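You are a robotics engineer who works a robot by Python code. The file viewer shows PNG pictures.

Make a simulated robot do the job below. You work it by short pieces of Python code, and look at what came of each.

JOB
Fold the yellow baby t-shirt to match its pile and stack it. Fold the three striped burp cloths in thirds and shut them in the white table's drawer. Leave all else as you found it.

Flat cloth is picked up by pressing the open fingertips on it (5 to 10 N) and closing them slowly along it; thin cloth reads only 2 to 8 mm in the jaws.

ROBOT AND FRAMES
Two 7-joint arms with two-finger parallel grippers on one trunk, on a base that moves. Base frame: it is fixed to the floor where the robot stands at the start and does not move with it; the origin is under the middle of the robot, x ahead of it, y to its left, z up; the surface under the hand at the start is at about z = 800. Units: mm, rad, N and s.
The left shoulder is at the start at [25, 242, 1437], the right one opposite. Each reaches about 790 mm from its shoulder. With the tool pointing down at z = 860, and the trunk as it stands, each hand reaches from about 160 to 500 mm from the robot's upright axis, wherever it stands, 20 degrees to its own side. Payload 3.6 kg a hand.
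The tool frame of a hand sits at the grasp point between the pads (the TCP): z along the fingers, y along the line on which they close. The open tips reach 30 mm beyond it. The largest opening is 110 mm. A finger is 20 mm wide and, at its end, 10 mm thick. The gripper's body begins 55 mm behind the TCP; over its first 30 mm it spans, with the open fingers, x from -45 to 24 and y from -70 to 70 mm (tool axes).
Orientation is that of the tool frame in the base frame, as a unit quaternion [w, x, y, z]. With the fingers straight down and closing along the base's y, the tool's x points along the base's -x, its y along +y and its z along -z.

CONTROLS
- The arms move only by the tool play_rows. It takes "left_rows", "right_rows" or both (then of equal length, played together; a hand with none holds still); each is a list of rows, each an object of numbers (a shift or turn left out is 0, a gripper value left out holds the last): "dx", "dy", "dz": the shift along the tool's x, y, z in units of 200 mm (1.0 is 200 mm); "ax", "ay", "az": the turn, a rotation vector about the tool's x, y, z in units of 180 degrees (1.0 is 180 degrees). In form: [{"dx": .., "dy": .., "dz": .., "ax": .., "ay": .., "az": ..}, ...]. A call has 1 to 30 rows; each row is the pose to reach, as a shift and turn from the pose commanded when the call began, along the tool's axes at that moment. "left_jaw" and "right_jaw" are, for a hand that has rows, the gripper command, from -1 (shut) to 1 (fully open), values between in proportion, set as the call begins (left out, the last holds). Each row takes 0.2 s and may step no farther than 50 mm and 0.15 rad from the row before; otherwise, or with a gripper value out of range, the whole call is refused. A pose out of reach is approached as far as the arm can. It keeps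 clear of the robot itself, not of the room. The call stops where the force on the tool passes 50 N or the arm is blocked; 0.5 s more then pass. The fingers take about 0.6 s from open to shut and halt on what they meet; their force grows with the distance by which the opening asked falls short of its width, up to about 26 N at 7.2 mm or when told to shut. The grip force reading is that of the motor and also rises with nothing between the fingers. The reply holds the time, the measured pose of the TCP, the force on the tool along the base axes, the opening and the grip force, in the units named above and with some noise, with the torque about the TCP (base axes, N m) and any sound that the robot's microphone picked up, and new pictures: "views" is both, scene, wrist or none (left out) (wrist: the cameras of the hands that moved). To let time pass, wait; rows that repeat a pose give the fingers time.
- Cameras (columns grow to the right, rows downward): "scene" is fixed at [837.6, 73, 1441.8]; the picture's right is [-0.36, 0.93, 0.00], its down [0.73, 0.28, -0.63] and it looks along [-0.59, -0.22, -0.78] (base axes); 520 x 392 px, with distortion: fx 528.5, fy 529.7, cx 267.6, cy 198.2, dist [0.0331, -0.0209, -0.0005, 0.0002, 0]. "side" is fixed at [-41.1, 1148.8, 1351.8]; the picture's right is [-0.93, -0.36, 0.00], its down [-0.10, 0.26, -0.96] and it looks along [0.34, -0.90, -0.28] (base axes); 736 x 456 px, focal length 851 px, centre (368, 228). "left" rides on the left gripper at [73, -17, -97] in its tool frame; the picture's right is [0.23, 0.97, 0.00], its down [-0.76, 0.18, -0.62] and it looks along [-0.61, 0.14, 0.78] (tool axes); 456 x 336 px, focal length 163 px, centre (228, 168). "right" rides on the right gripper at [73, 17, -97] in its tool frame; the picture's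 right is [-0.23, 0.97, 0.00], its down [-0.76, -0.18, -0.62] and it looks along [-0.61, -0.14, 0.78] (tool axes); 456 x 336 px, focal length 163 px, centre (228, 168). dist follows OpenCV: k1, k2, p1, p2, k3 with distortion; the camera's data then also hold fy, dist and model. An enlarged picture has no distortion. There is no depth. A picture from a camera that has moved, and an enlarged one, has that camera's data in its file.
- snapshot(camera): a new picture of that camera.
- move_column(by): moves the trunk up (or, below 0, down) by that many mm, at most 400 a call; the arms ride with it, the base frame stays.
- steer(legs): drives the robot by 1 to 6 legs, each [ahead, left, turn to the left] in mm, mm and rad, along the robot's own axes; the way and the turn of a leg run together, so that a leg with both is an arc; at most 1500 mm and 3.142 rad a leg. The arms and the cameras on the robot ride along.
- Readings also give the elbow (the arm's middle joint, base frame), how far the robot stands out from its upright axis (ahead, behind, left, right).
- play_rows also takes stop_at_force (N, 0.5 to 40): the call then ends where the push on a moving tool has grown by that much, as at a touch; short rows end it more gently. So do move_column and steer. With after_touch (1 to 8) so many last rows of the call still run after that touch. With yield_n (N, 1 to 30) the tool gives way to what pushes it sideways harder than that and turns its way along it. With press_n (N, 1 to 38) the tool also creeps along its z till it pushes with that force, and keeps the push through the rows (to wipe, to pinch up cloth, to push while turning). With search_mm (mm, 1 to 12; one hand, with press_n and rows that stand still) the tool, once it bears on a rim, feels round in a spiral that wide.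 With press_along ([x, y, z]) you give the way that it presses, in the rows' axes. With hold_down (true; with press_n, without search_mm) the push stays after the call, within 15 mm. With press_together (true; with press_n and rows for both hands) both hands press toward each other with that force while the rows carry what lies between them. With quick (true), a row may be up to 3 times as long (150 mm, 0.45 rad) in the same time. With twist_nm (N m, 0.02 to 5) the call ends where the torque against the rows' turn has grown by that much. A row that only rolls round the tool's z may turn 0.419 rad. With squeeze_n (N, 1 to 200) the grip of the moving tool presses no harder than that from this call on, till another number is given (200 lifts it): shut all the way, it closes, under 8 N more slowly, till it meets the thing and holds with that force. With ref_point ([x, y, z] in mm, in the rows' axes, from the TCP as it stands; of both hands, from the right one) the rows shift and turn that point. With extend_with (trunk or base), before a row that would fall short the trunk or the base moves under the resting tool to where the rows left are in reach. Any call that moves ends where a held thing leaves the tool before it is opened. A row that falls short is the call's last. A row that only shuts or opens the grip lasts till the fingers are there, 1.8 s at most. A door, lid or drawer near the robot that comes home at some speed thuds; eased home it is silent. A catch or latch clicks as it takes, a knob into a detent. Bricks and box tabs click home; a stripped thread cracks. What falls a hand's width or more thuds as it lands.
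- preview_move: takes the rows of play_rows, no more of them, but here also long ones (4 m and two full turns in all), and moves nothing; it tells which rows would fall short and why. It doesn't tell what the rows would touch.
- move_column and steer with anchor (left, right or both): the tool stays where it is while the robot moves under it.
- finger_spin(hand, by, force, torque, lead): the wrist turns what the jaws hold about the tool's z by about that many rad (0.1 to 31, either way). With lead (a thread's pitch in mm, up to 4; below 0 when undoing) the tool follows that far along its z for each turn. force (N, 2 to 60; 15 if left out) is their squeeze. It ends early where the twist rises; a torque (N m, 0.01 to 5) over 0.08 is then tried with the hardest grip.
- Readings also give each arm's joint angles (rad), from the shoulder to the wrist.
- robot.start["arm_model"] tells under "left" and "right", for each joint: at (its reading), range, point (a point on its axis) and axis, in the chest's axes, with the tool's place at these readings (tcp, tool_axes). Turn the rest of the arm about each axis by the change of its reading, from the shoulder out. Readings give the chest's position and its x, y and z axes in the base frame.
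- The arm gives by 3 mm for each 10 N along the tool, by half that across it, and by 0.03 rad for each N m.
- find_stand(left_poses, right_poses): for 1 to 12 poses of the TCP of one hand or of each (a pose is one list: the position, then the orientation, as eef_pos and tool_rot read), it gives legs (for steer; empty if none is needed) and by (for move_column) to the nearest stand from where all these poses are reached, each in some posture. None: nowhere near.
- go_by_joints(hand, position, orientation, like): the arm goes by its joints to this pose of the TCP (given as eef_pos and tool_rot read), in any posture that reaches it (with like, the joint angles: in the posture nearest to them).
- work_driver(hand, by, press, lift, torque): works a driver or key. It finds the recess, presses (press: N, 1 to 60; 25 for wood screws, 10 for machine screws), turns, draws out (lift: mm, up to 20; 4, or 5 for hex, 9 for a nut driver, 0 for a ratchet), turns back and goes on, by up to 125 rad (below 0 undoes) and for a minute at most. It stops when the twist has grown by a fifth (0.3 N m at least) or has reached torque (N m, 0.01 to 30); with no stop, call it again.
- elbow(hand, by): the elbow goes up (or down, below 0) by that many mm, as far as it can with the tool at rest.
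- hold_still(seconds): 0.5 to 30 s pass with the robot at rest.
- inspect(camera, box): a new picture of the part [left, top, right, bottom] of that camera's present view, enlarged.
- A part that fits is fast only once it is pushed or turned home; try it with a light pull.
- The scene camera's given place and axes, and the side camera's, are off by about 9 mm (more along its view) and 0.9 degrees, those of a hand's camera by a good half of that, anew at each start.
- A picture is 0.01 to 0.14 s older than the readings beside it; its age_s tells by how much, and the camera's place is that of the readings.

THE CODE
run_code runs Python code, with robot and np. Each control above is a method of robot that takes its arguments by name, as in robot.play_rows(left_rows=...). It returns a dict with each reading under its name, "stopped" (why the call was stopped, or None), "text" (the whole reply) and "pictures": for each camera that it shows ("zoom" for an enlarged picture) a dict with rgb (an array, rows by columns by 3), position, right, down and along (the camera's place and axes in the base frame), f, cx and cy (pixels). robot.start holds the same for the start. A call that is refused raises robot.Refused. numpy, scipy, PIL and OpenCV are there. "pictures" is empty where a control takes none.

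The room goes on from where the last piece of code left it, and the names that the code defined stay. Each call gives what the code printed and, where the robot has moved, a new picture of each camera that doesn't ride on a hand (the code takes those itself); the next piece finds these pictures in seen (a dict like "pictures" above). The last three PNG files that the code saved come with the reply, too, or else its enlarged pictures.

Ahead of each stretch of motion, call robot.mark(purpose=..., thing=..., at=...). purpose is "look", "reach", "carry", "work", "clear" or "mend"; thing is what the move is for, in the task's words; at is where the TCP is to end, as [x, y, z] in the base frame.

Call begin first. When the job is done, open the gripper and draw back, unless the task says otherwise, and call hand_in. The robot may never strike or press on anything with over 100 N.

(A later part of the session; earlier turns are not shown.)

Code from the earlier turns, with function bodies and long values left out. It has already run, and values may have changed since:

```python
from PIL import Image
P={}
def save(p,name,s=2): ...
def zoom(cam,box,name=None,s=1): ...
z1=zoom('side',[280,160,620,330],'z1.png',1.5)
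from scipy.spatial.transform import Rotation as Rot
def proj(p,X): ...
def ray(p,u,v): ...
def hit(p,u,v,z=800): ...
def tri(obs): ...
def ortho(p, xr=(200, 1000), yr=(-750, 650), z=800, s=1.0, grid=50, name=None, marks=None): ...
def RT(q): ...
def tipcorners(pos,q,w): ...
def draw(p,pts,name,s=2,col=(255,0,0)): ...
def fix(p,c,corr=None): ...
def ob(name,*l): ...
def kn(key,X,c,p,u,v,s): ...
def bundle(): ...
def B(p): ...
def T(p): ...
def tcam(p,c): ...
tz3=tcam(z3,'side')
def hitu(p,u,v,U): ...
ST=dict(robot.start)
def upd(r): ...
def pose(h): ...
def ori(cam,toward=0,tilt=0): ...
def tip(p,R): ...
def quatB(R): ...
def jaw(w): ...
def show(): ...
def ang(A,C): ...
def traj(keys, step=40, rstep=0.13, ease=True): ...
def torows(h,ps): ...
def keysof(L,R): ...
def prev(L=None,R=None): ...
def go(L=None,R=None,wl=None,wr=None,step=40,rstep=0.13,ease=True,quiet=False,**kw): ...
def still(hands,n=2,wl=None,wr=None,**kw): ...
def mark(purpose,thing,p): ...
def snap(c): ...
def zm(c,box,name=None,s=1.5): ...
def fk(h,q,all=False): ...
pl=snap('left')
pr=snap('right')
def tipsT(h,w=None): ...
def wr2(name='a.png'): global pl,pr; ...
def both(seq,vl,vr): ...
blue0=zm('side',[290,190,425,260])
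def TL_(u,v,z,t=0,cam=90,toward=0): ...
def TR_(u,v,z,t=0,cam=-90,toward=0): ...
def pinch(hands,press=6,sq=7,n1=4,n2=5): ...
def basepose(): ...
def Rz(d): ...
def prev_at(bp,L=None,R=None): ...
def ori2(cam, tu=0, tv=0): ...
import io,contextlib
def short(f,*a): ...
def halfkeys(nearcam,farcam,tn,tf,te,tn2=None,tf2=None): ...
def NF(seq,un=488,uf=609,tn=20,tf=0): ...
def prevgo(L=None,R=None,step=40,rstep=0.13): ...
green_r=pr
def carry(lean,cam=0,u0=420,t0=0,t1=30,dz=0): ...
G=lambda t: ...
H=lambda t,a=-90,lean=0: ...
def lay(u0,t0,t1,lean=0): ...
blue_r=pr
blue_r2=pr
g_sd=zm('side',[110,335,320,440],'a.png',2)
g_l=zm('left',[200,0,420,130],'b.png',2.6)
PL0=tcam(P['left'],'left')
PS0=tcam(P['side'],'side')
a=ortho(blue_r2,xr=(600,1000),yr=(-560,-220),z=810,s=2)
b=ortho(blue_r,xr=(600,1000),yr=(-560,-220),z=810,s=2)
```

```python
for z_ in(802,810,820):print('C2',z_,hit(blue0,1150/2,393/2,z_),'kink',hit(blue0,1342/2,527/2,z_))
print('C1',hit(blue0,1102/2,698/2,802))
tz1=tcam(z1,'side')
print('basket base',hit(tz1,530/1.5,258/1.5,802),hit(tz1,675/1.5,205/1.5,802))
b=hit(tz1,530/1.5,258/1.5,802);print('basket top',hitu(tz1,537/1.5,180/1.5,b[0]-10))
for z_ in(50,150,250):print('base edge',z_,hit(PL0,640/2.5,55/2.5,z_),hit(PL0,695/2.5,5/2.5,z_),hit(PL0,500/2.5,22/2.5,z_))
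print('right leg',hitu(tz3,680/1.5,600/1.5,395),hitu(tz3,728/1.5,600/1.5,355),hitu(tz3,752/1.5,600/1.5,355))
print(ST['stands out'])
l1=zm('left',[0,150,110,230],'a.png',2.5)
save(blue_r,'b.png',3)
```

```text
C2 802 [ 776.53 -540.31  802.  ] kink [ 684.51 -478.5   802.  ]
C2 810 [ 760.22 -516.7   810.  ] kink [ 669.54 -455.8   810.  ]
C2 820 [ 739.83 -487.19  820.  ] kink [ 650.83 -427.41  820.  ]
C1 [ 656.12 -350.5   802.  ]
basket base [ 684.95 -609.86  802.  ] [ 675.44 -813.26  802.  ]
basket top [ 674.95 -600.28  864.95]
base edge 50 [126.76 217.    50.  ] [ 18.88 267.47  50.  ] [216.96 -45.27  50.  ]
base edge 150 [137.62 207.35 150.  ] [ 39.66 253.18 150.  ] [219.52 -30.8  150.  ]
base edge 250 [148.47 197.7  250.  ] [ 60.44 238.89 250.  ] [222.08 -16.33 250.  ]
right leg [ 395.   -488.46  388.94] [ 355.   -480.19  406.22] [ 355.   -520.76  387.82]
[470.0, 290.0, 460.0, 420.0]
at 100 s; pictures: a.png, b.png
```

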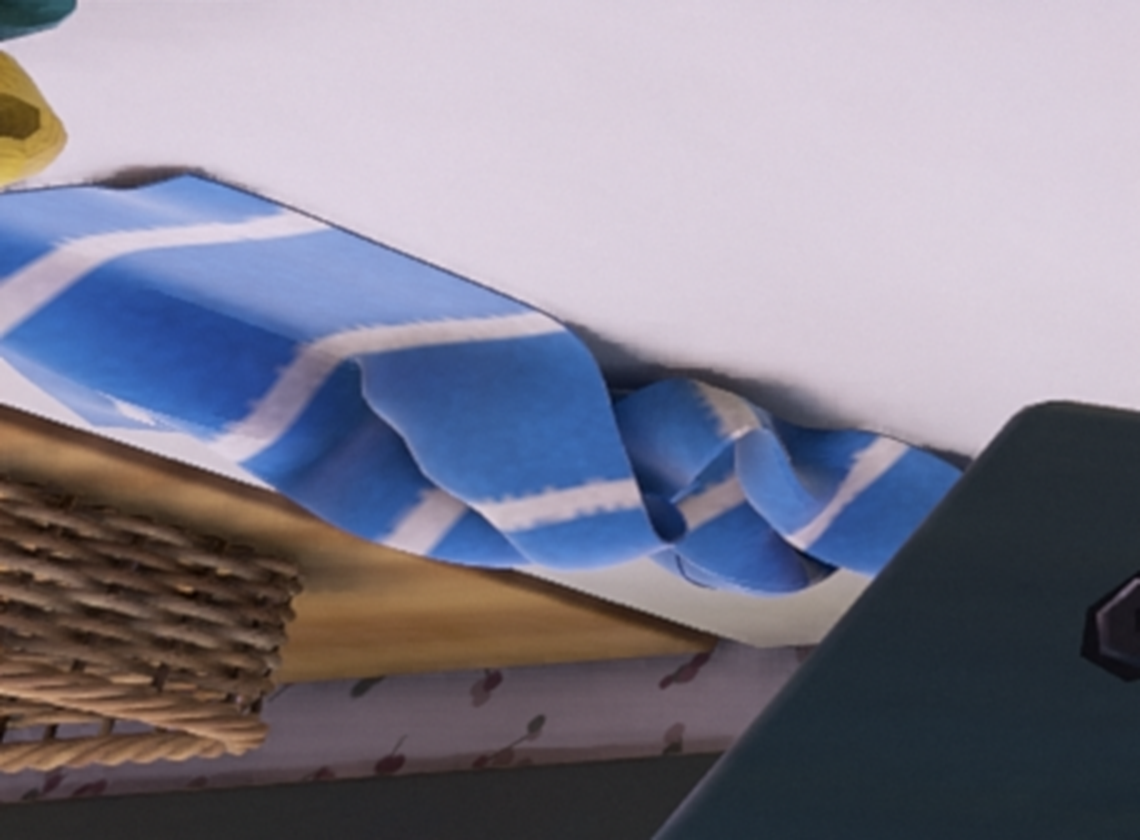

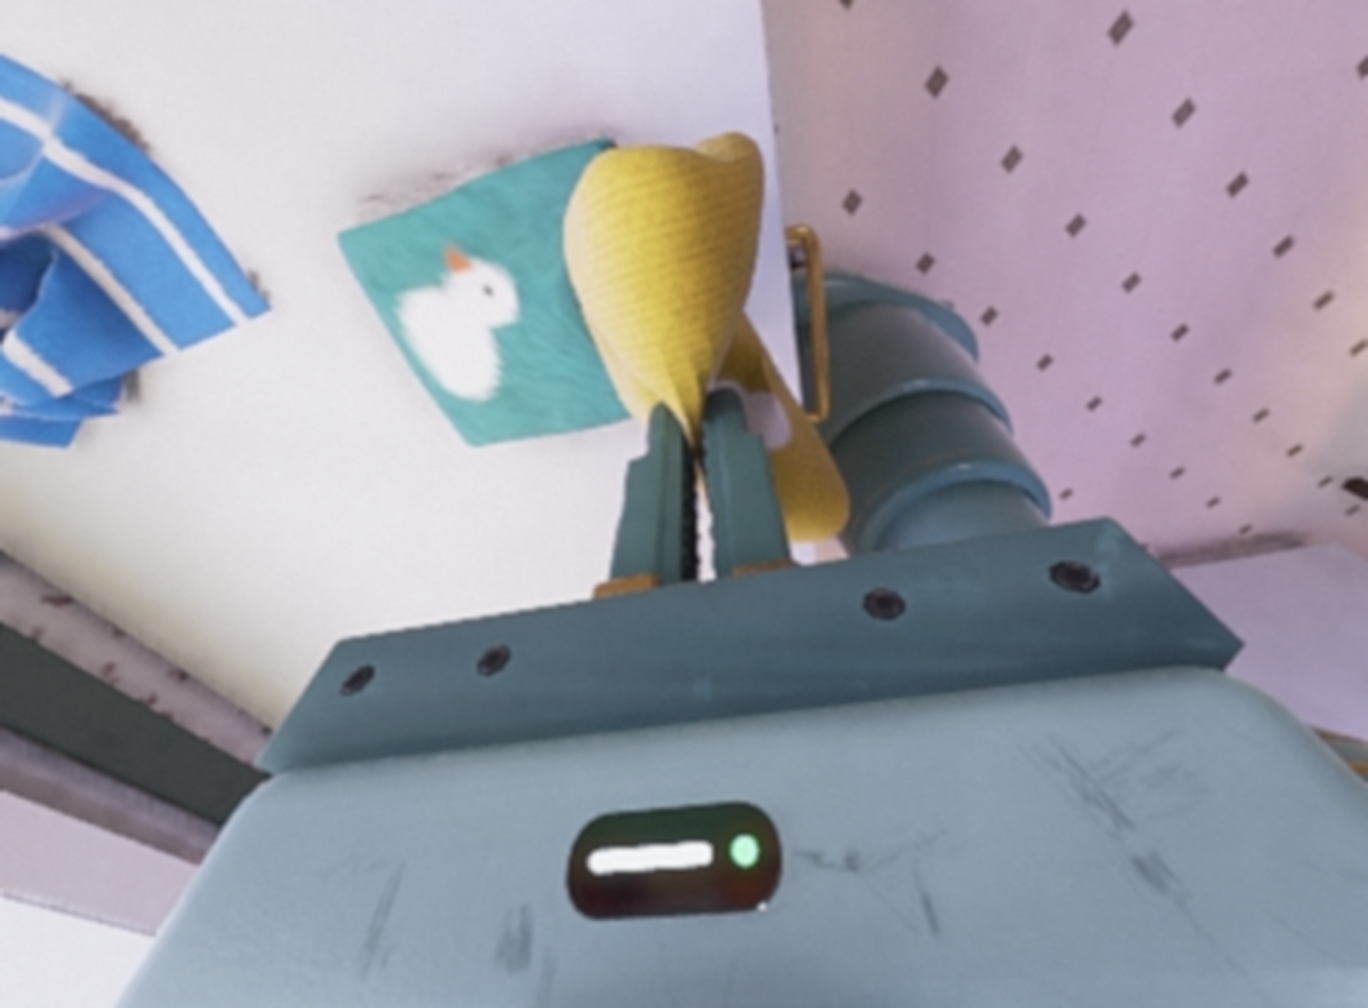

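```python
print('C2',tri([(blue0,1150/2,393/2),(l1,107/2.5,427/2.5)]),'C1',tri([(blue0,1102/2,698/2),(l1,190/2.5,175/2.5),(blue_r,270/3,309/3)]))
print('handle',tri([(blue_r,815/3,235/3),(tz3,700/1.5,272/1.5)]),tri([(blue_r,823/3,415/3),(tz3,574/1.5,357/1.5)]))
oC1=ori(90,-90,25);oC2=ori(-36,-36,30)
dv=373
L=[tip((570,110,960),ori(120,-40,15)),tip((668,-366+dv,950),oC1)]
R=[tip((680,-175,950),ori(-60,-20,20)),tip((757,-520+dv,950),oC2)]
prevgo(L,R)
print(short(prev_at,(150,-270,0),[tip((668,-366,950),oC1),tip((668,-366,900),oC1)],[tip((757,-520,950),oC2),tip((757,-520,900),oC2)]))
```

```text
C2 (array([ 783.63, -550.73,  799.76]), [1.2357265042108334, 1.235726504210903]) C1 (array([ 657.59, -352.02,  802.59]), [1.2397315619424587, 0.805617387406653, 0.6434125865127259])
handle (array([ 301.81, -296.08,  726.68]), [1.62299567168073, 1.6229956716810914]) (array([ 303.75, -144.59,  726.12]), [1.1757110408973273, 1.1757110408972669])
11 rows: every row is in reach
every row is in reach
at 100 s; pictures: scene, side
```

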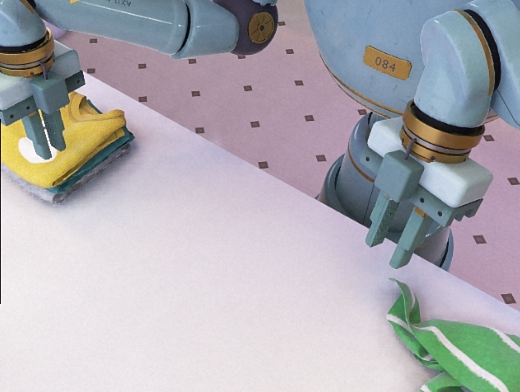

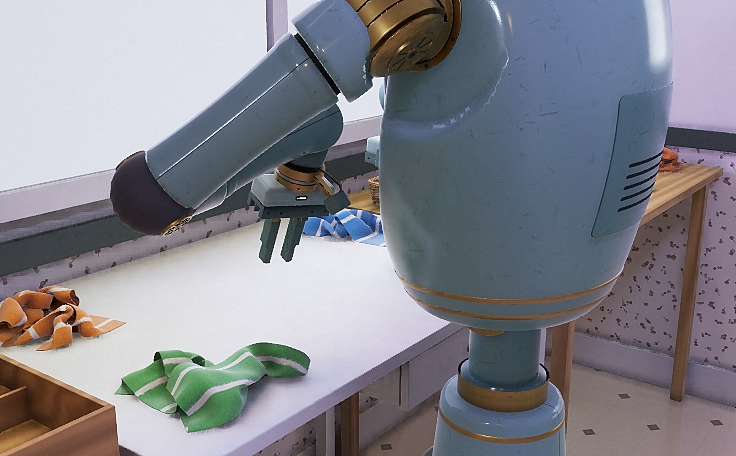

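```python
mark('reach','blue striped burp cloth',[750,-520,976])
R=[tip((680,-180,950),ori(-60,-20,20)),tip((760,-528+dv,950),oC2)]
go(L,R,wl=28,wr=28,quiet=True)
r=upd(robot.steer(legs=[[4,-dv,0]]));show()
wr2('b.png');zm('side',[280,170,440,270],'c.png')
a=ortho(pl,xr=(600,900),yr=(-600,-280),z=804,s=2.2,marks=tipsT('left'))
b=ortho(pr,xr=(600,900),yr=(-640,-320),z=804,s=2.2,marks=tipsT('right'))
Image.fromarray(np.hstack([a,b])).save('a.png')
```

```text
["left joints allow a turn about the tool's z of: [2.618, -3.316]", "right joints allow a turn about the tool's z of: [1.571, -3.491]", 'stops so far: 1']
left tcp [ 669.5 -352.5  977.6] tip [ 669.4 -365.2  950.4] z [-0.   -0.42 -0.91] x [ 0.    0.91 -0.42] w 28.4 gf 0.0 F [ 0.1 -0.4 -0.4] q [ 1.09 -0.08 -1.11  0.86  1.59 -1.48 -0.38] el [ 459.  -76. 1173.]
right tcp [ 748.3 -519.4  975.5] tip [ 760.3 -528.3  949.5] z [ 0.4  -0.3  -0.87] x [ 0.7  -0.52  0.5 ] w 28.4 gf 0.0 F [-0.6  0.3  0. ] q [ 0.68 -0.16  0.08  1.24  2.14  1.71  0.06] el [ 387. -459. 1087.]
t 105.8 base [ 147. -265.    0.] -0.5 chest z 1320.7 stopped None
at 106 s; pictures: scene, side, b.png, c.png, a.png
```

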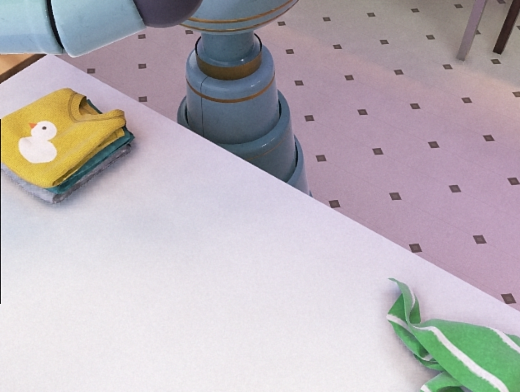

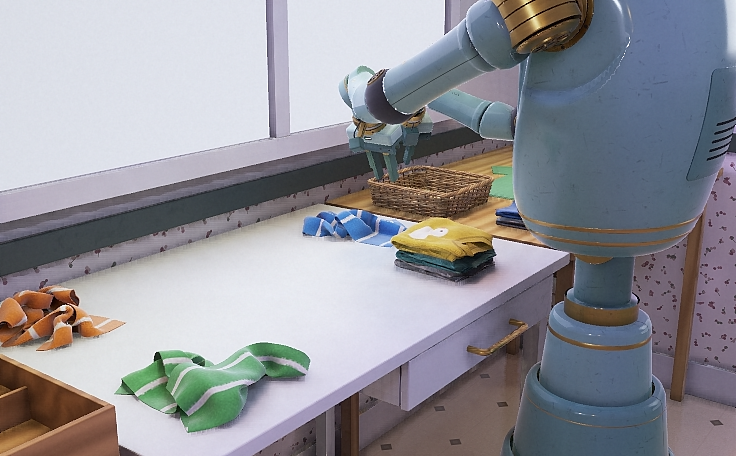

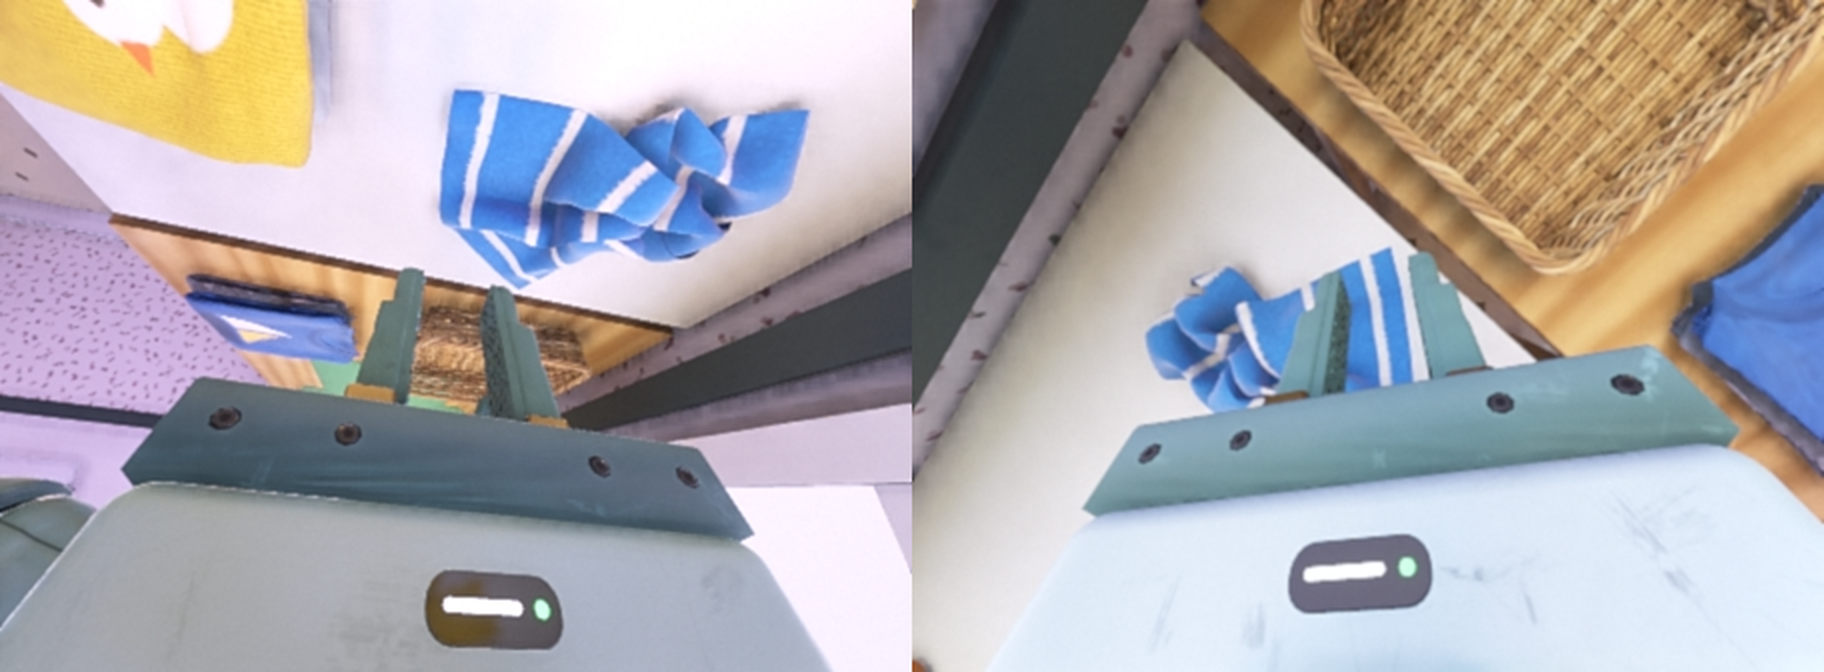

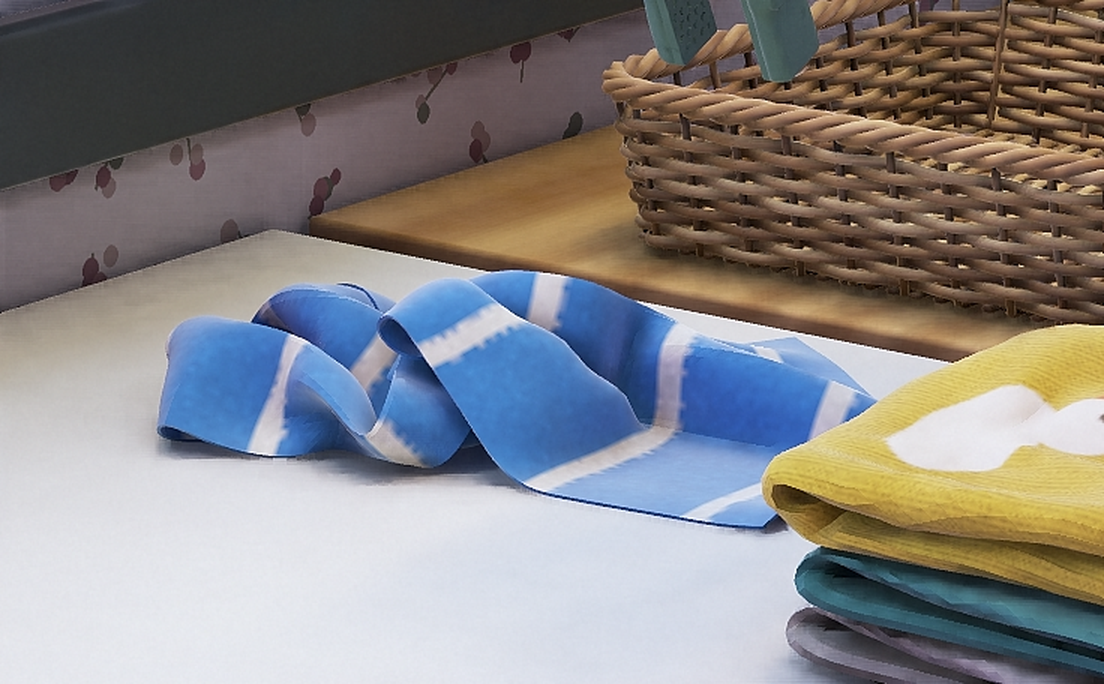

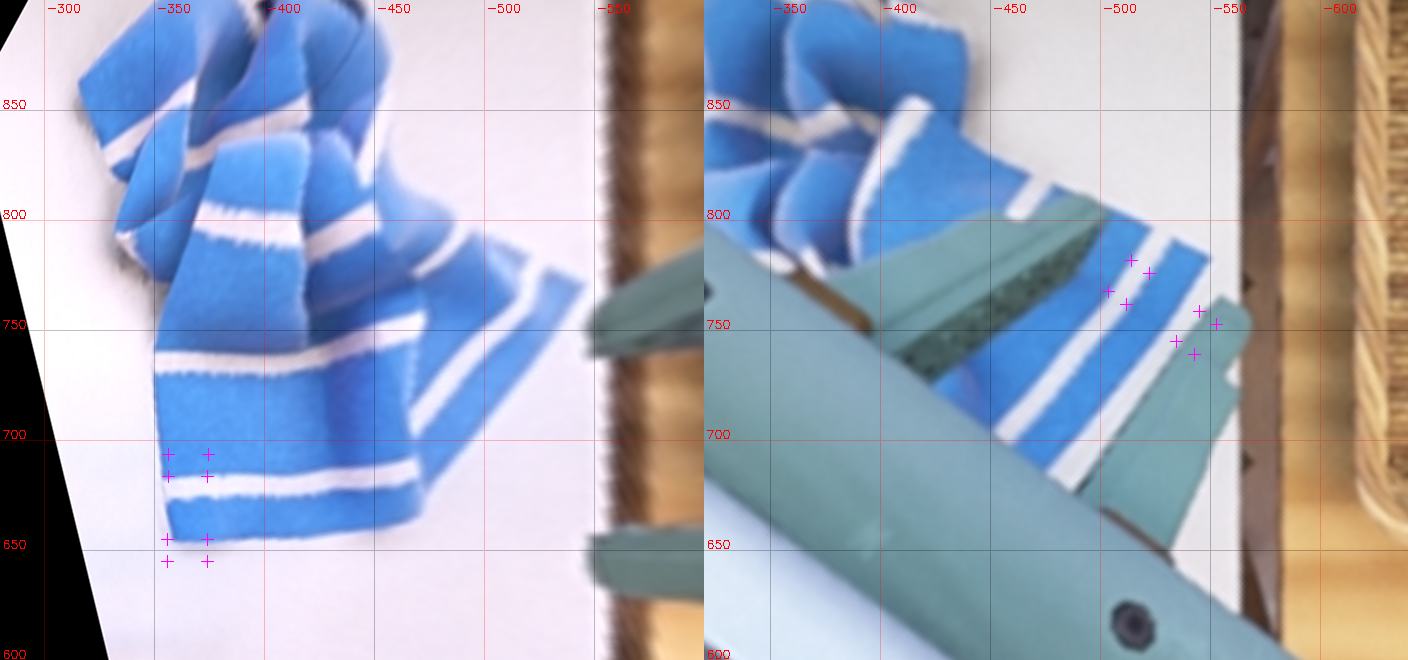

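```python
def edgeori(cam,lean,inward,t=1.0):
    # lean: fingers lean toward the camera's side (+) or away from it (-); t: lean toward the cloth so the outer finger is lower
    R=ori(cam,cam,lean);a=np.radians(inward);ax=np.cross([0,0,-1.],[np.cos(a),np.sin(a),0])
    return Rot.from_rotvec(ax*np.radians(t)).as_matrix()@R
oC1=edgeori(90,-25,0);oC2=edgeori(-38,30,52)
mark('reach','blue striped burp cloth',[772,-526,840])
r=upd(robot.move_column(by=-95));show()
L=[tip((667,-377,832),oC1),tip((666,-378,816),oC1)];R=[tip((781,-535,834),oC2),tip((784,-535.5,819),oC2)]
if prevgo(L,R,step=20):
    go(L,R,step=20)
    wr2('b.png')
    a=ortho(pl,xr=(620,740),yr=(-440,-320),z=802,s=5,marks=tipsT('left'))
    b=ortho(pr,xr=(720,840),yr=(-590,-470),z=802,s=5,marks=tipsT('right'))
    Image.fromarray(np.hstack([a,b])).save('a.png')
```

```text
left tcp [ 669.5 -351.9  884.4] tip [ 669.3 -364.6  857.2] z [-0.01 -0.42 -0.91] x [ 0.    0.91 -0.42] w 28.4 gf 0.1 F [ 0.6 -0.2 -0.2] q [ 1.02 -0.08 -0.92  1.03  1.44 -1.64 -0.27] el [ 461.  -72. 1046.]
right tcp [ 748.  -518.8  882.1] tip [ 760.1 -527.7  856.1] z [ 0.4  -0.3  -0.87] x [ 0.7  -0.52  0.5 ] w 28.4 gf 0.1 F [-0.9  0.6  0. ] q [ 0.66 -0.17  0.07  1.37  2.11  1.78  0.  ] el [ 391. -455.  977.]
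t 107.5 base [ 147. -265.    0.] -0.5 chest z 1226.1 stopped None
4 rows: every row is in reach
["left joints allow a turn about the tool's z of: [2.618, -3.491]", "right joints allow a turn about the tool's z of: [2.443, -3.665]", 'stops so far: 1']
left tcp [ 665.3 -365.4  841.3] tip [ 665.7 -377.9  814.1] z [ 0.01 -0.42 -0.91] x [ 0.01  0.91 -0.42] w 28.4 gf 0.1 F [ 0.2 -0.3 -0.1] q [ 0.98 -0.13 -0.95  0.9   1.34 -1.49 -0.39] el [ 451.  -89. 1038.]
right tcp [ 772.2 -526.8  843.5] tip [ 784.1 -535.7  817.5] z [ 0.4  -0.3  -0.87] x [ 0.68 -0.54  0.5 ] w 28.4 gf 0.1 F [-0.6  0.3  0.3] q [ 0.73 -0.16  0.12  1.14  2.19  1.55  0.18] el [ 407. -461.  988.]
t 108.7 base [ 147. -265.    0.] -0.5 chest z 1226.1 stopped None
at 109 s; pictures: scene, side, b.png, a.png
```

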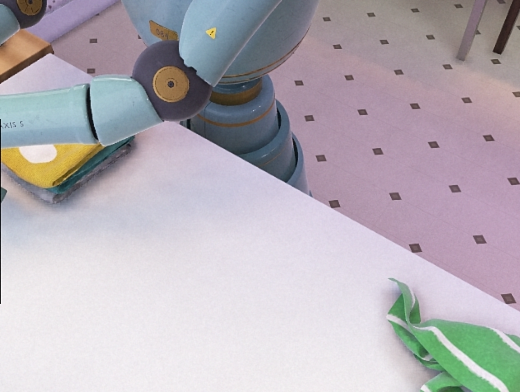

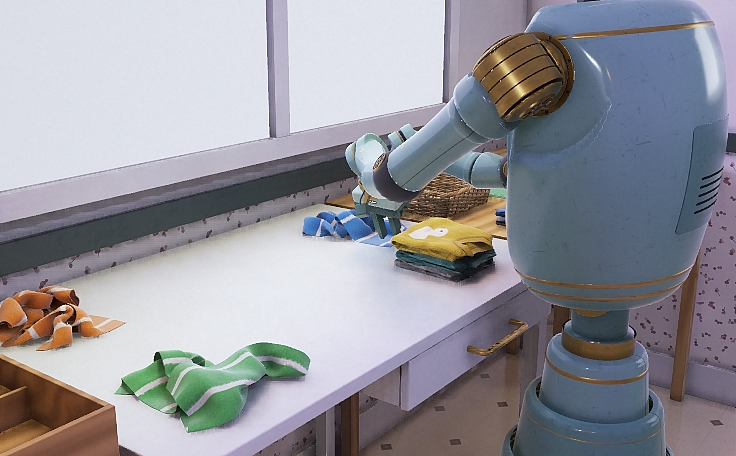

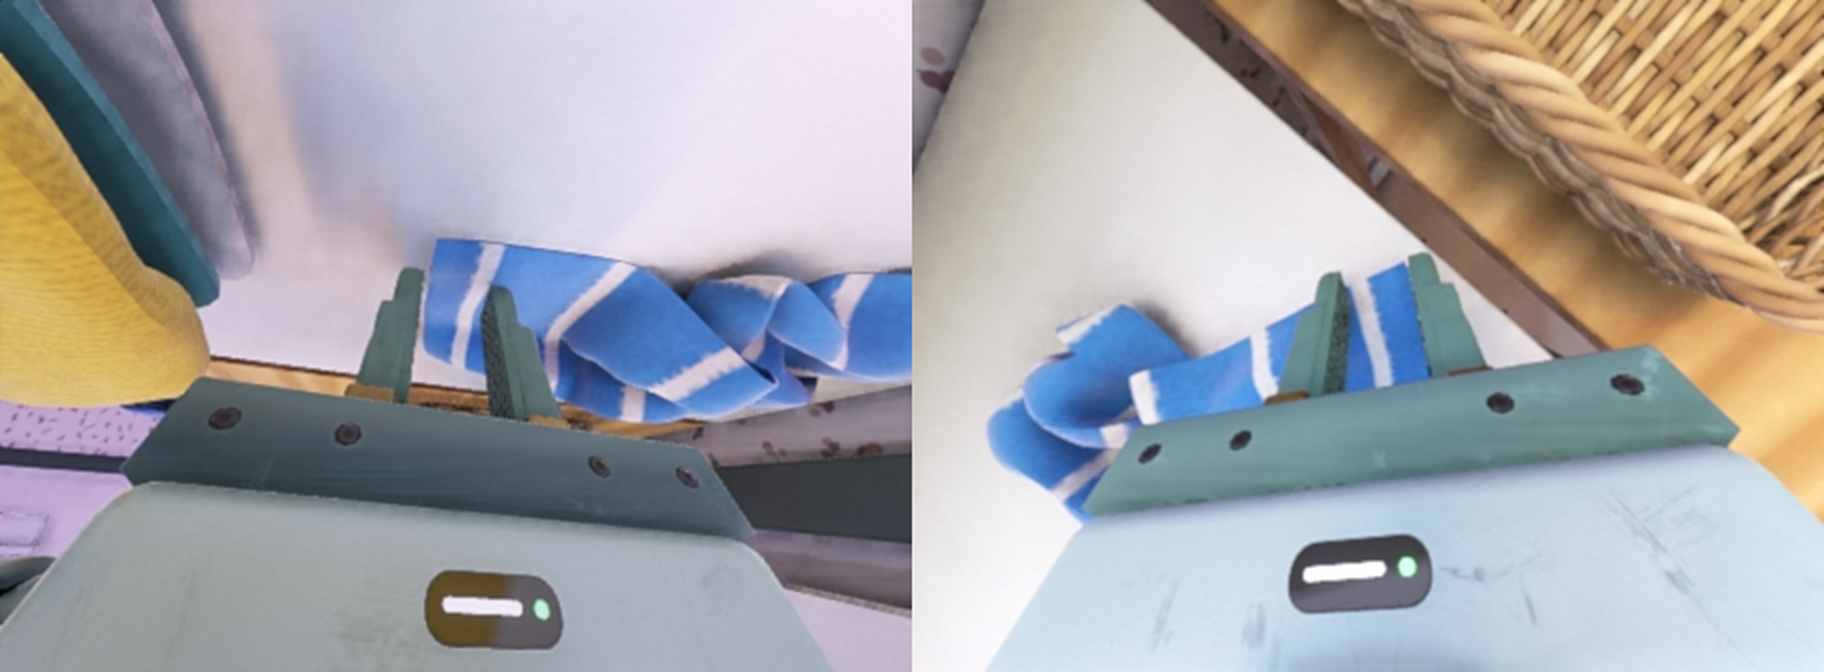

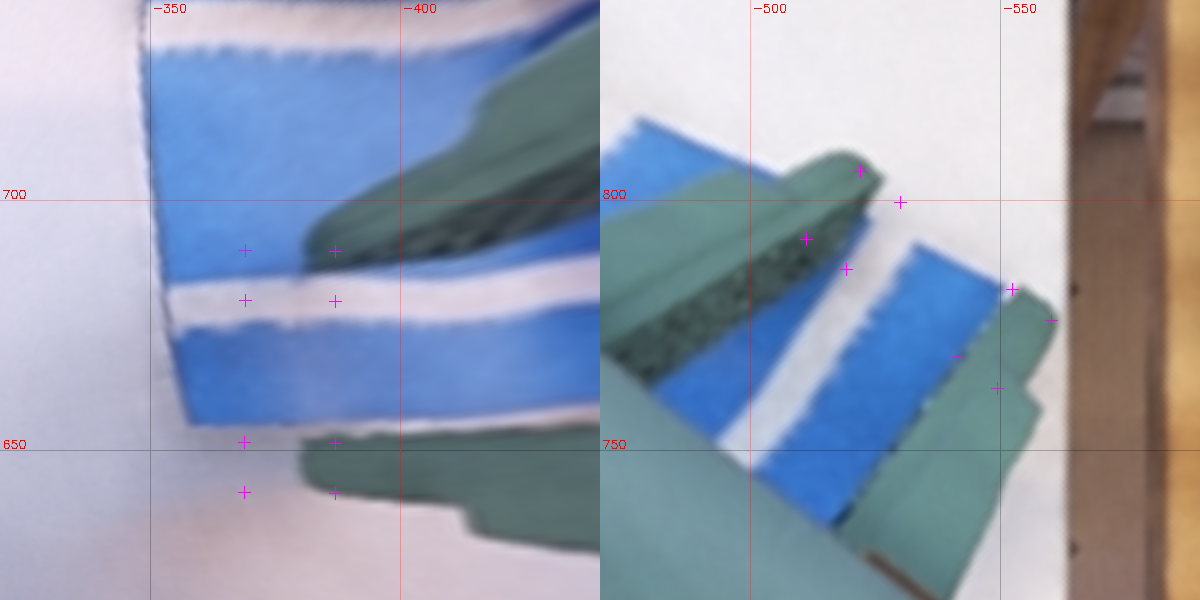

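```python
_go=go
def quiettext(r):
    return [l for l in r['text'].split('\n') if not l.startswith(('left_','right_','time_s','trunk','robot x','stands','chest','left joints','right joints','stops so far'))]
def go(*a,**k):
    b=io.StringIO()
    with contextlib.redirect_stdout(b):r=_go(*a,**k)
    for l in b.getvalue().split('\n'):
        if l and not l.startswith('['):print(l)
    e=quiettext(r)
    if e:print(e)
    return r
def still(hands,n=2,wl=None,wr=None,**kw):
    args={h+'_rows':[{'dz':0.0}]*n for h in hands}
    if wl is not None:args['left_jaw']=jaw(wl)
    if wr is not None:args['right_jaw']=jaw(wr)
    r=upd(robot.play_rows(**args,**kw));e=quiettext(r)
    if e:print(e)
    return r
mark('work','blue striped burp cloth',[765,-521,834])
go([tip((667,-376,806),oC1)],[tip((776,-529.5,810),oC2)],quiet=True)
pinch(['left','right'],press=6)
wr2('b.png')
```

```text
left tcp [ 666.8 -367.   830.8] tip [ 667.6 -380.   803.7] z [ 0.03 -0.43 -0.9 ] x [ 0.01  0.9  -0.43] w 2.2 gf 11.8 F [ 1.4 -0.3  5.8] q [ 0.97 -0.14 -0.95  0.86  1.31 -1.43 -0.44] el [ 449.  -93. 1036.]
right tcp [ 765.9 -521.9  834.1] tip [ 778.1 -530.9  808.2] z [ 0.41 -0.3  -0.86] x [ 0.67 -0.54  0.5 ] w 2.9 gf 5.4 F [-2.2  0.4  7.1] q [ 0.7  -0.17  0.12  1.15  2.19  1.52  0.2 ] el [ 401. -458.  983.]
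t 114.3 base [ 147. -265.    0.] -0.5 chest z 1226.1 stopped None
at 114 s; pictures: scene, side, b.png
```

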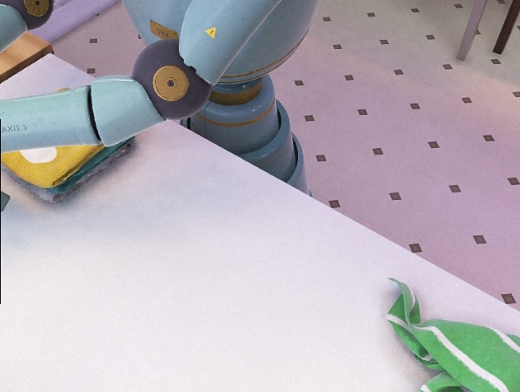

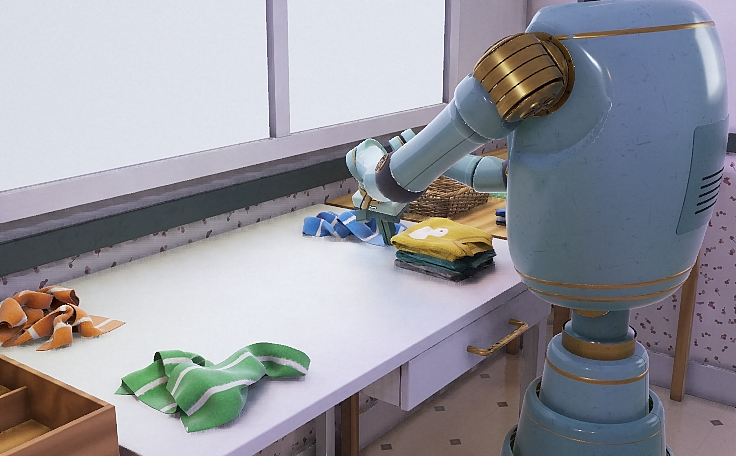

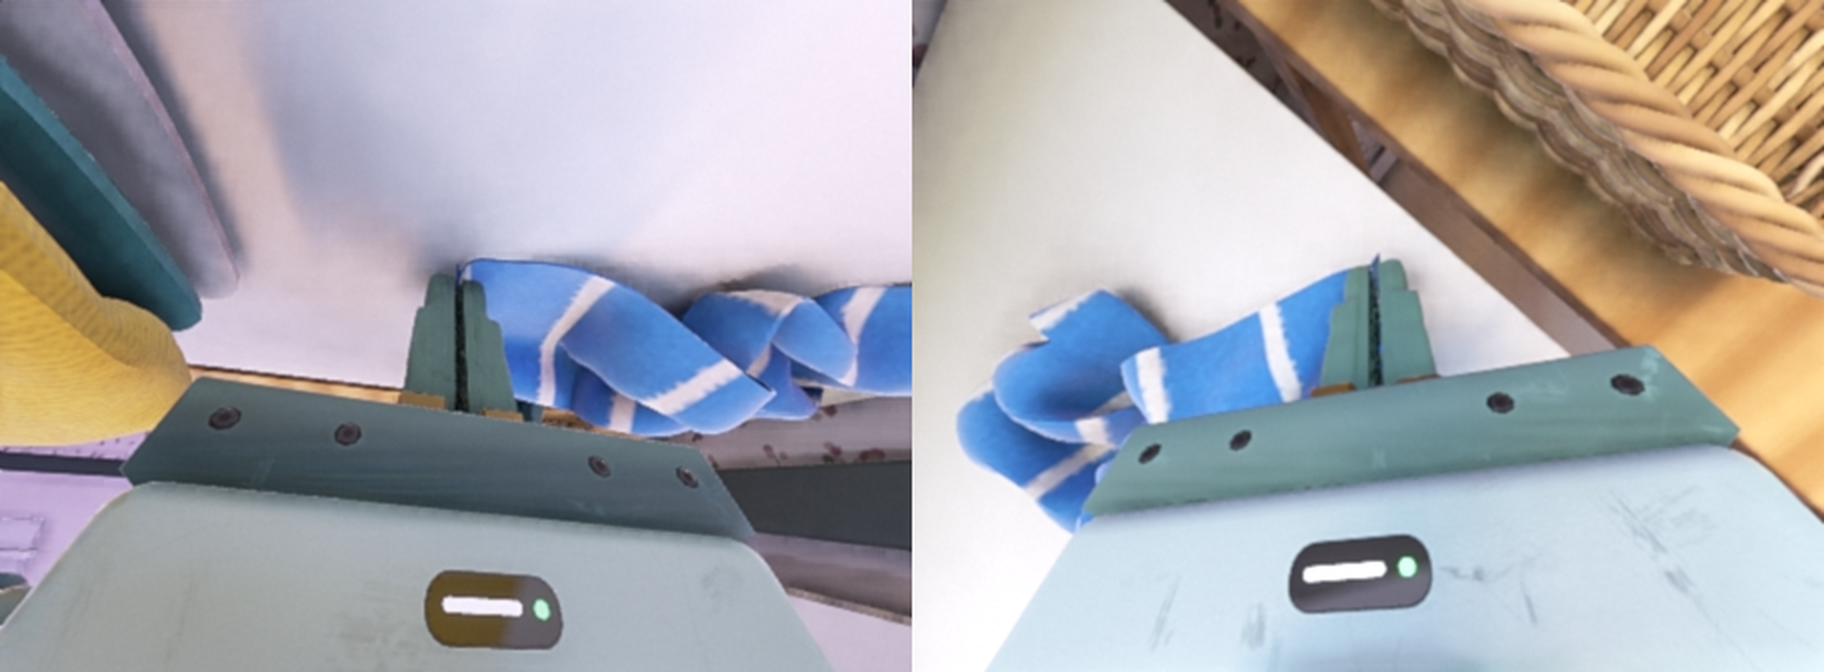

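```python
mark('carry','blue striped burp cloth',[715,-300,1290])
L=[tip((672,-376,830),oC1),tip((715,-340,930),ori2(90,15,-12)),tip((750,-270,1080),ori2(90,38,0)),tip((755,-215,1200),ori2(90,55,0))]
R=[tip((777,-527,835),oC2),tip((765,-525,930),ori2(-60,22,-10)),tip((752,-472,1080),ori2(-88,38,0)),tip((755,-420,1200),ori2(-90,55,0))]
if prevgo(L,R,step=32):
    go(L,R,wl=0,wr=0,step=[15,30,34,34],squeeze_n=200)
    wr2('b.png');zm('side',[230,20,520,290],'c.png')
```

```text
15 rows: every row is in reach
left tcp [ 733.8 -216.2 1213.8] tip [ 758.2 -216.1 1196.3] z [ 0.81  0.   -0.58] x [0.   1.   0.01] w 2.2 gf 11.6 F [ 0.8 -0.6  0.5] q [ 1.44  0.2  -0.94  1.75  1.25 -2.27  0.23] el [ 515.   16. 1165.]
right tcp [ 731.4 -421.3 1214.8] tip [ 755.8 -421.2 1197.5] z [ 0.82  0.   -0.58] x [ 0. -1. -0.] w 2.9 gf 4.9 F [-0.9  0.7 -0.4] q [ 1.02 -0.2  -0.13  1.92  2.02  2.42  0.7 ] el [ 464. -442. 1059.]
t 118.1 base [ 147. -265.    0.] -0.5 chest z 1225.4 stopped None
at 119 s; pictures: scene, side, b.png, c.png
```

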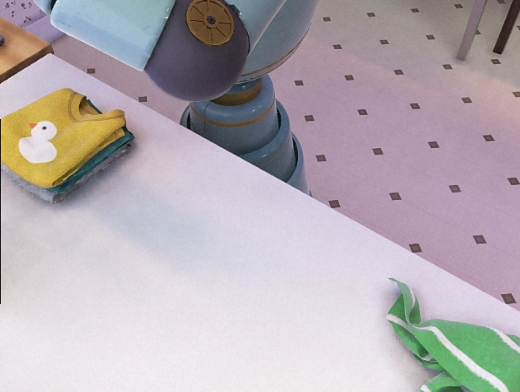

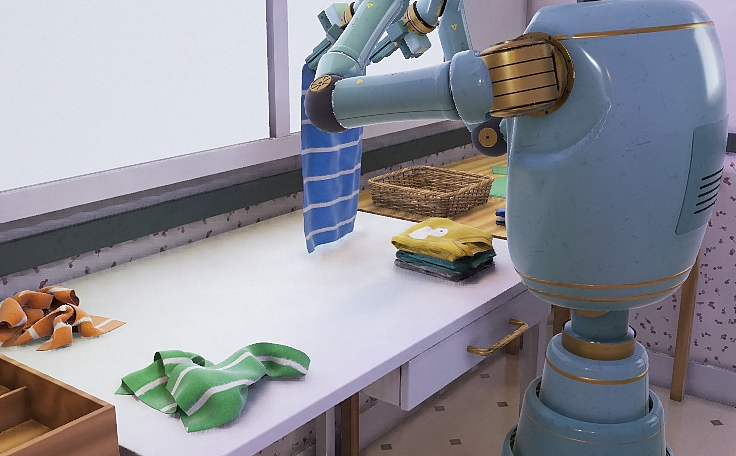

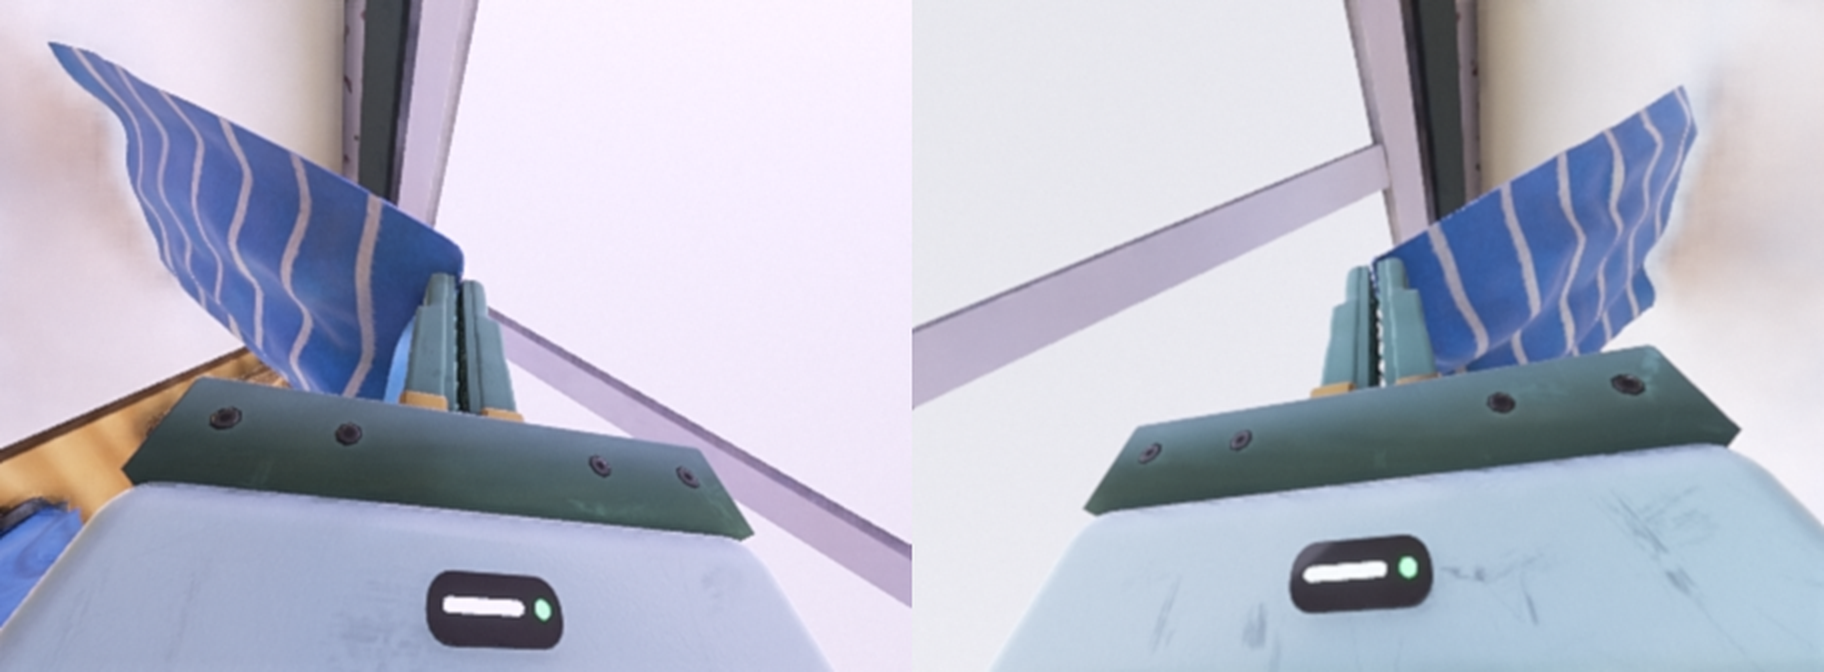

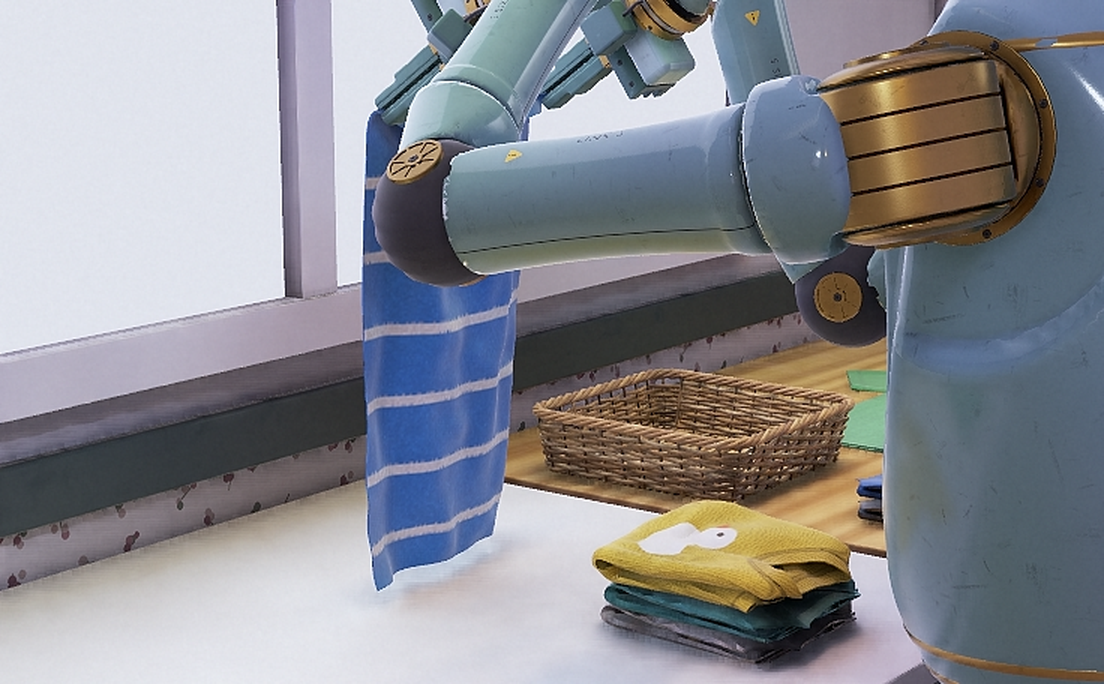

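```python
zz=zm('side',[230,20,520,290])
BL=tri([(zz,378/1.5,590/1.5),(pl,49/2,43/2)]);BR=tri([(zz,492/1.5,537/1.5),(pr,771/2,86/2)])
print(BL,BR,np.linalg.norm(BL[0]-BR[0]))
print('stripe L',[tri([(zz,a/1.5,b/1.5),(pl,c/2,d/2)]) for a,b,c,d in[(366,184,377,198),(364,259,293,152),(364,334,222,118),(367,409,160,90)]])
print('stripe R',[tri([(zz,a/1.5,b/1.5),(pr,(c-912)/2,d/2)]) for a,b,c,d in[(516,305,1560,152),(512,368,1606,130),(507,432,1643,108)]])
zm('side',[280,20,400,130],'a.png',1.5);
```

```text
(array([ 744.9 , -186.31,  813.74]), [7.66753747270302, 7.667537472703045]) (array([ 804.7 , -411.93,  793.13]), [5.970250725920706, 5.970250725920263]) 234.3216302475942
stripe L [(array([ 764.58, -193.74, 1140.33]), [0.7634047614547856, 0.7634047614549246]), (array([ 761.93, -189.15, 1082.02]), [2.5598940480122536, 2.5598940480122057]), (array([ 759.01, -186.88, 1022.85]), [4.4882471475968275, 4.488247147596738]), (array([ 754.43, -185.46,  963.08]), [5.831605002798372, 5.831605002798608])]
stripe R [(array([ 789.09, -419.72, 1009.51]), [0.7053472498835809, 0.705347249883594]), (array([ 789.72, -417.41,  952.23]), [2.6264898928827556, 2.626489892882799]), (array([ 793.31, -417.18,  892.65]), [4.2852674669241715, 4.285267466924366])]
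at 120 s; pictures: a.png
```

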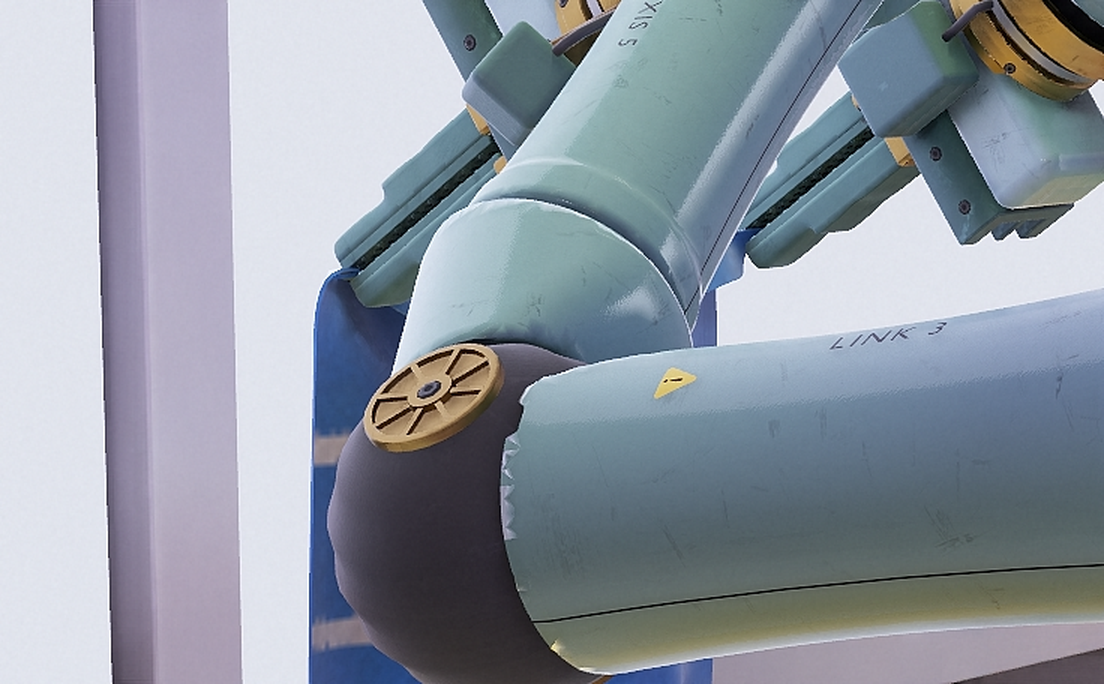

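```python
r=upd(robot.move_column(by=55));show()
def pair(seq,vl,vr):
    return [tip((u,vl,z),ori2(90,t)) for u,z,t in seq],[tip((u,vr,z+2),ori2(-90,t)) for u,z,t in seq]
def layseq(m,Lc=410,g=25,u0=None):
    # m: outer edge of the near fold; hangs Lc-g below the tips
    th=Lc/3;h=Lc-g;far=m+2*th
    return [(far+25,800+h+12,50),(far-15,800+h-35,46),(m+th+10,800+h-th-8,32),(m+45,800+th-g+38,18),(m+8,800+th-g,10),(m+45,800+(th-g)*0.72,-5),(m+th-g-18,832,-20),(m+th-g-6,810,-28)]
for ub,m in[(147,425),(125,425),(110,425),(125,415)]:
    L,R=pair(layseq(m),80,-136)
    far=m+273-12
    L2,R2=pair([(m+150,860,0),(far,830,0),(far,799,0),(far-50,880,5),(m+137,912,12),(m+50,850,25),(m+25,815,28)],80,-136)
    print(ub,m,short(prev_at,(ub,-28,0),L+L2,R+R2)[:400])
```

```text
left tcp [ 733.4 -215.9 1267.6] tip [ 757.9 -215.9 1250.2] z [ 0.82  0.   -0.58] x [0. 1. 0.] w 2.2 gf 12.1 F [ 0.7 -0.3  0.8] q [ 1.42  0.21 -0.96  1.7   1.21 -2.19  0.18] el [ 501.   17. 1225.]
right tcp [ 732.  -421.6 1268.6] tip [ 756.5 -421.5 1251.4] z [ 0.82  0.   -0.57] x [ 0. -1. -0.] w 2.9 gf 4.6 F [-0.9  0.8 -0.5] q [ 0.99 -0.41  0.06  1.87  1.95  2.21  0.61] el [ 437. -384. 1127.]
t 121.7 base [ 147. -265.    0.] -0.5 chest z 1280.3 stopped None
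147 425 every row is in reach
125 425 every row is in reach
110 425 every row is in reach
125 415 every row is in reach
at 122 s; pictures: scene, side
```

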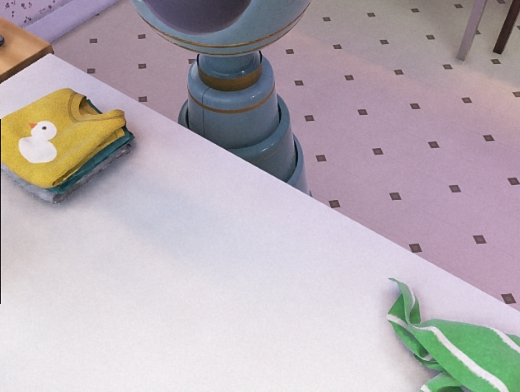

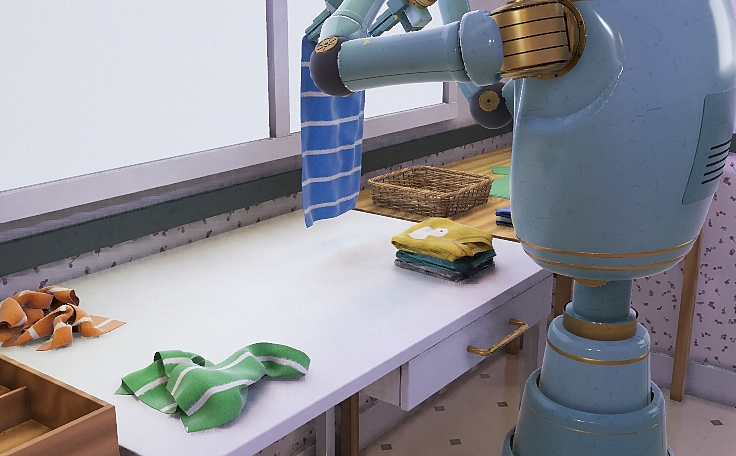

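```python
mark('carry','blue striped burp cloth',[425,80,942])
r=upd(robot.steer(legs=[[-27,237,0.009]]));show()
VL,VR=79,-137
L,R=pair([(740,1215,52),(700,1178,50),(545,1100,38),(470,1000,22),(430,925,10)],VL,VR)
if prevgo(L,R,step=30):
    go(L,R,step=[26,26,32,28,24])
    wr2('b.png');zm('side',[170,170,470,360],'c.png')
    ps=snap('scene');ortho(ps,xr=(340,780),yr=(-260,240),z=801,s=2.2,name='a.png');
```

```text
left tcp [ 705.9   28.9 1268.1] tip [ 730.4   29.2 1250.7] z [ 0.81  0.01 -0.58] x [-0.01  1.    0.  ] w 2.2 gf 11.5 F [ 1.  -0.3  0.7] q [ 1.42  0.21 -0.96  1.7   1.2  -2.19  0.18] el [ 471.  259. 1225.]
right tcp [ 706.1 -176.8 1269.7] tip [ 730.7 -176.4 1252.5] z [ 0.82  0.01 -0.57] x [ 0.01 -1.   -0.  ] w 2.9 gf 5.0 F [-1.1  0.9 -0.4] q [ 0.99 -0.41  0.06  1.87  1.95  2.21  0.61] el [ 411. -144. 1127.]
t 124.8 base [116. -27.   0.] 0.3 chest z 1280.5 stopped None
18 rows: every row is in reach
left tcp [424.6  78.7 954.3] tip [429.9  78.7 924.8] z [ 0.18 -0.   -0.98] x [-0.  1. -0.] w 2.2 gf 11.7 F [ 0.4 -0.4  0.1] q [ 0.87  0.57 -1.34  2.31  1.58 -2.28  0.78] el [ 367.  363. 1089.]
right tcp [ 423.8 -137.4  956.1] tip [ 429.  -137.4  926.6] z [ 0.17 -0.   -0.98] x [-0. -1.  0.] w 2.9 gf 5.2 F [-0.1  0.6  0.1] q [ 0.55  0.49 -1.01  2.33  2.58  2.68  1.71] el [ 312. -391. 1031.]
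t 129.9 base [116. -27.   0.] 0.3 chest z 1280.3 stopped None
at 131 s; pictures: scene, side, b.png, c.png, a.png
```

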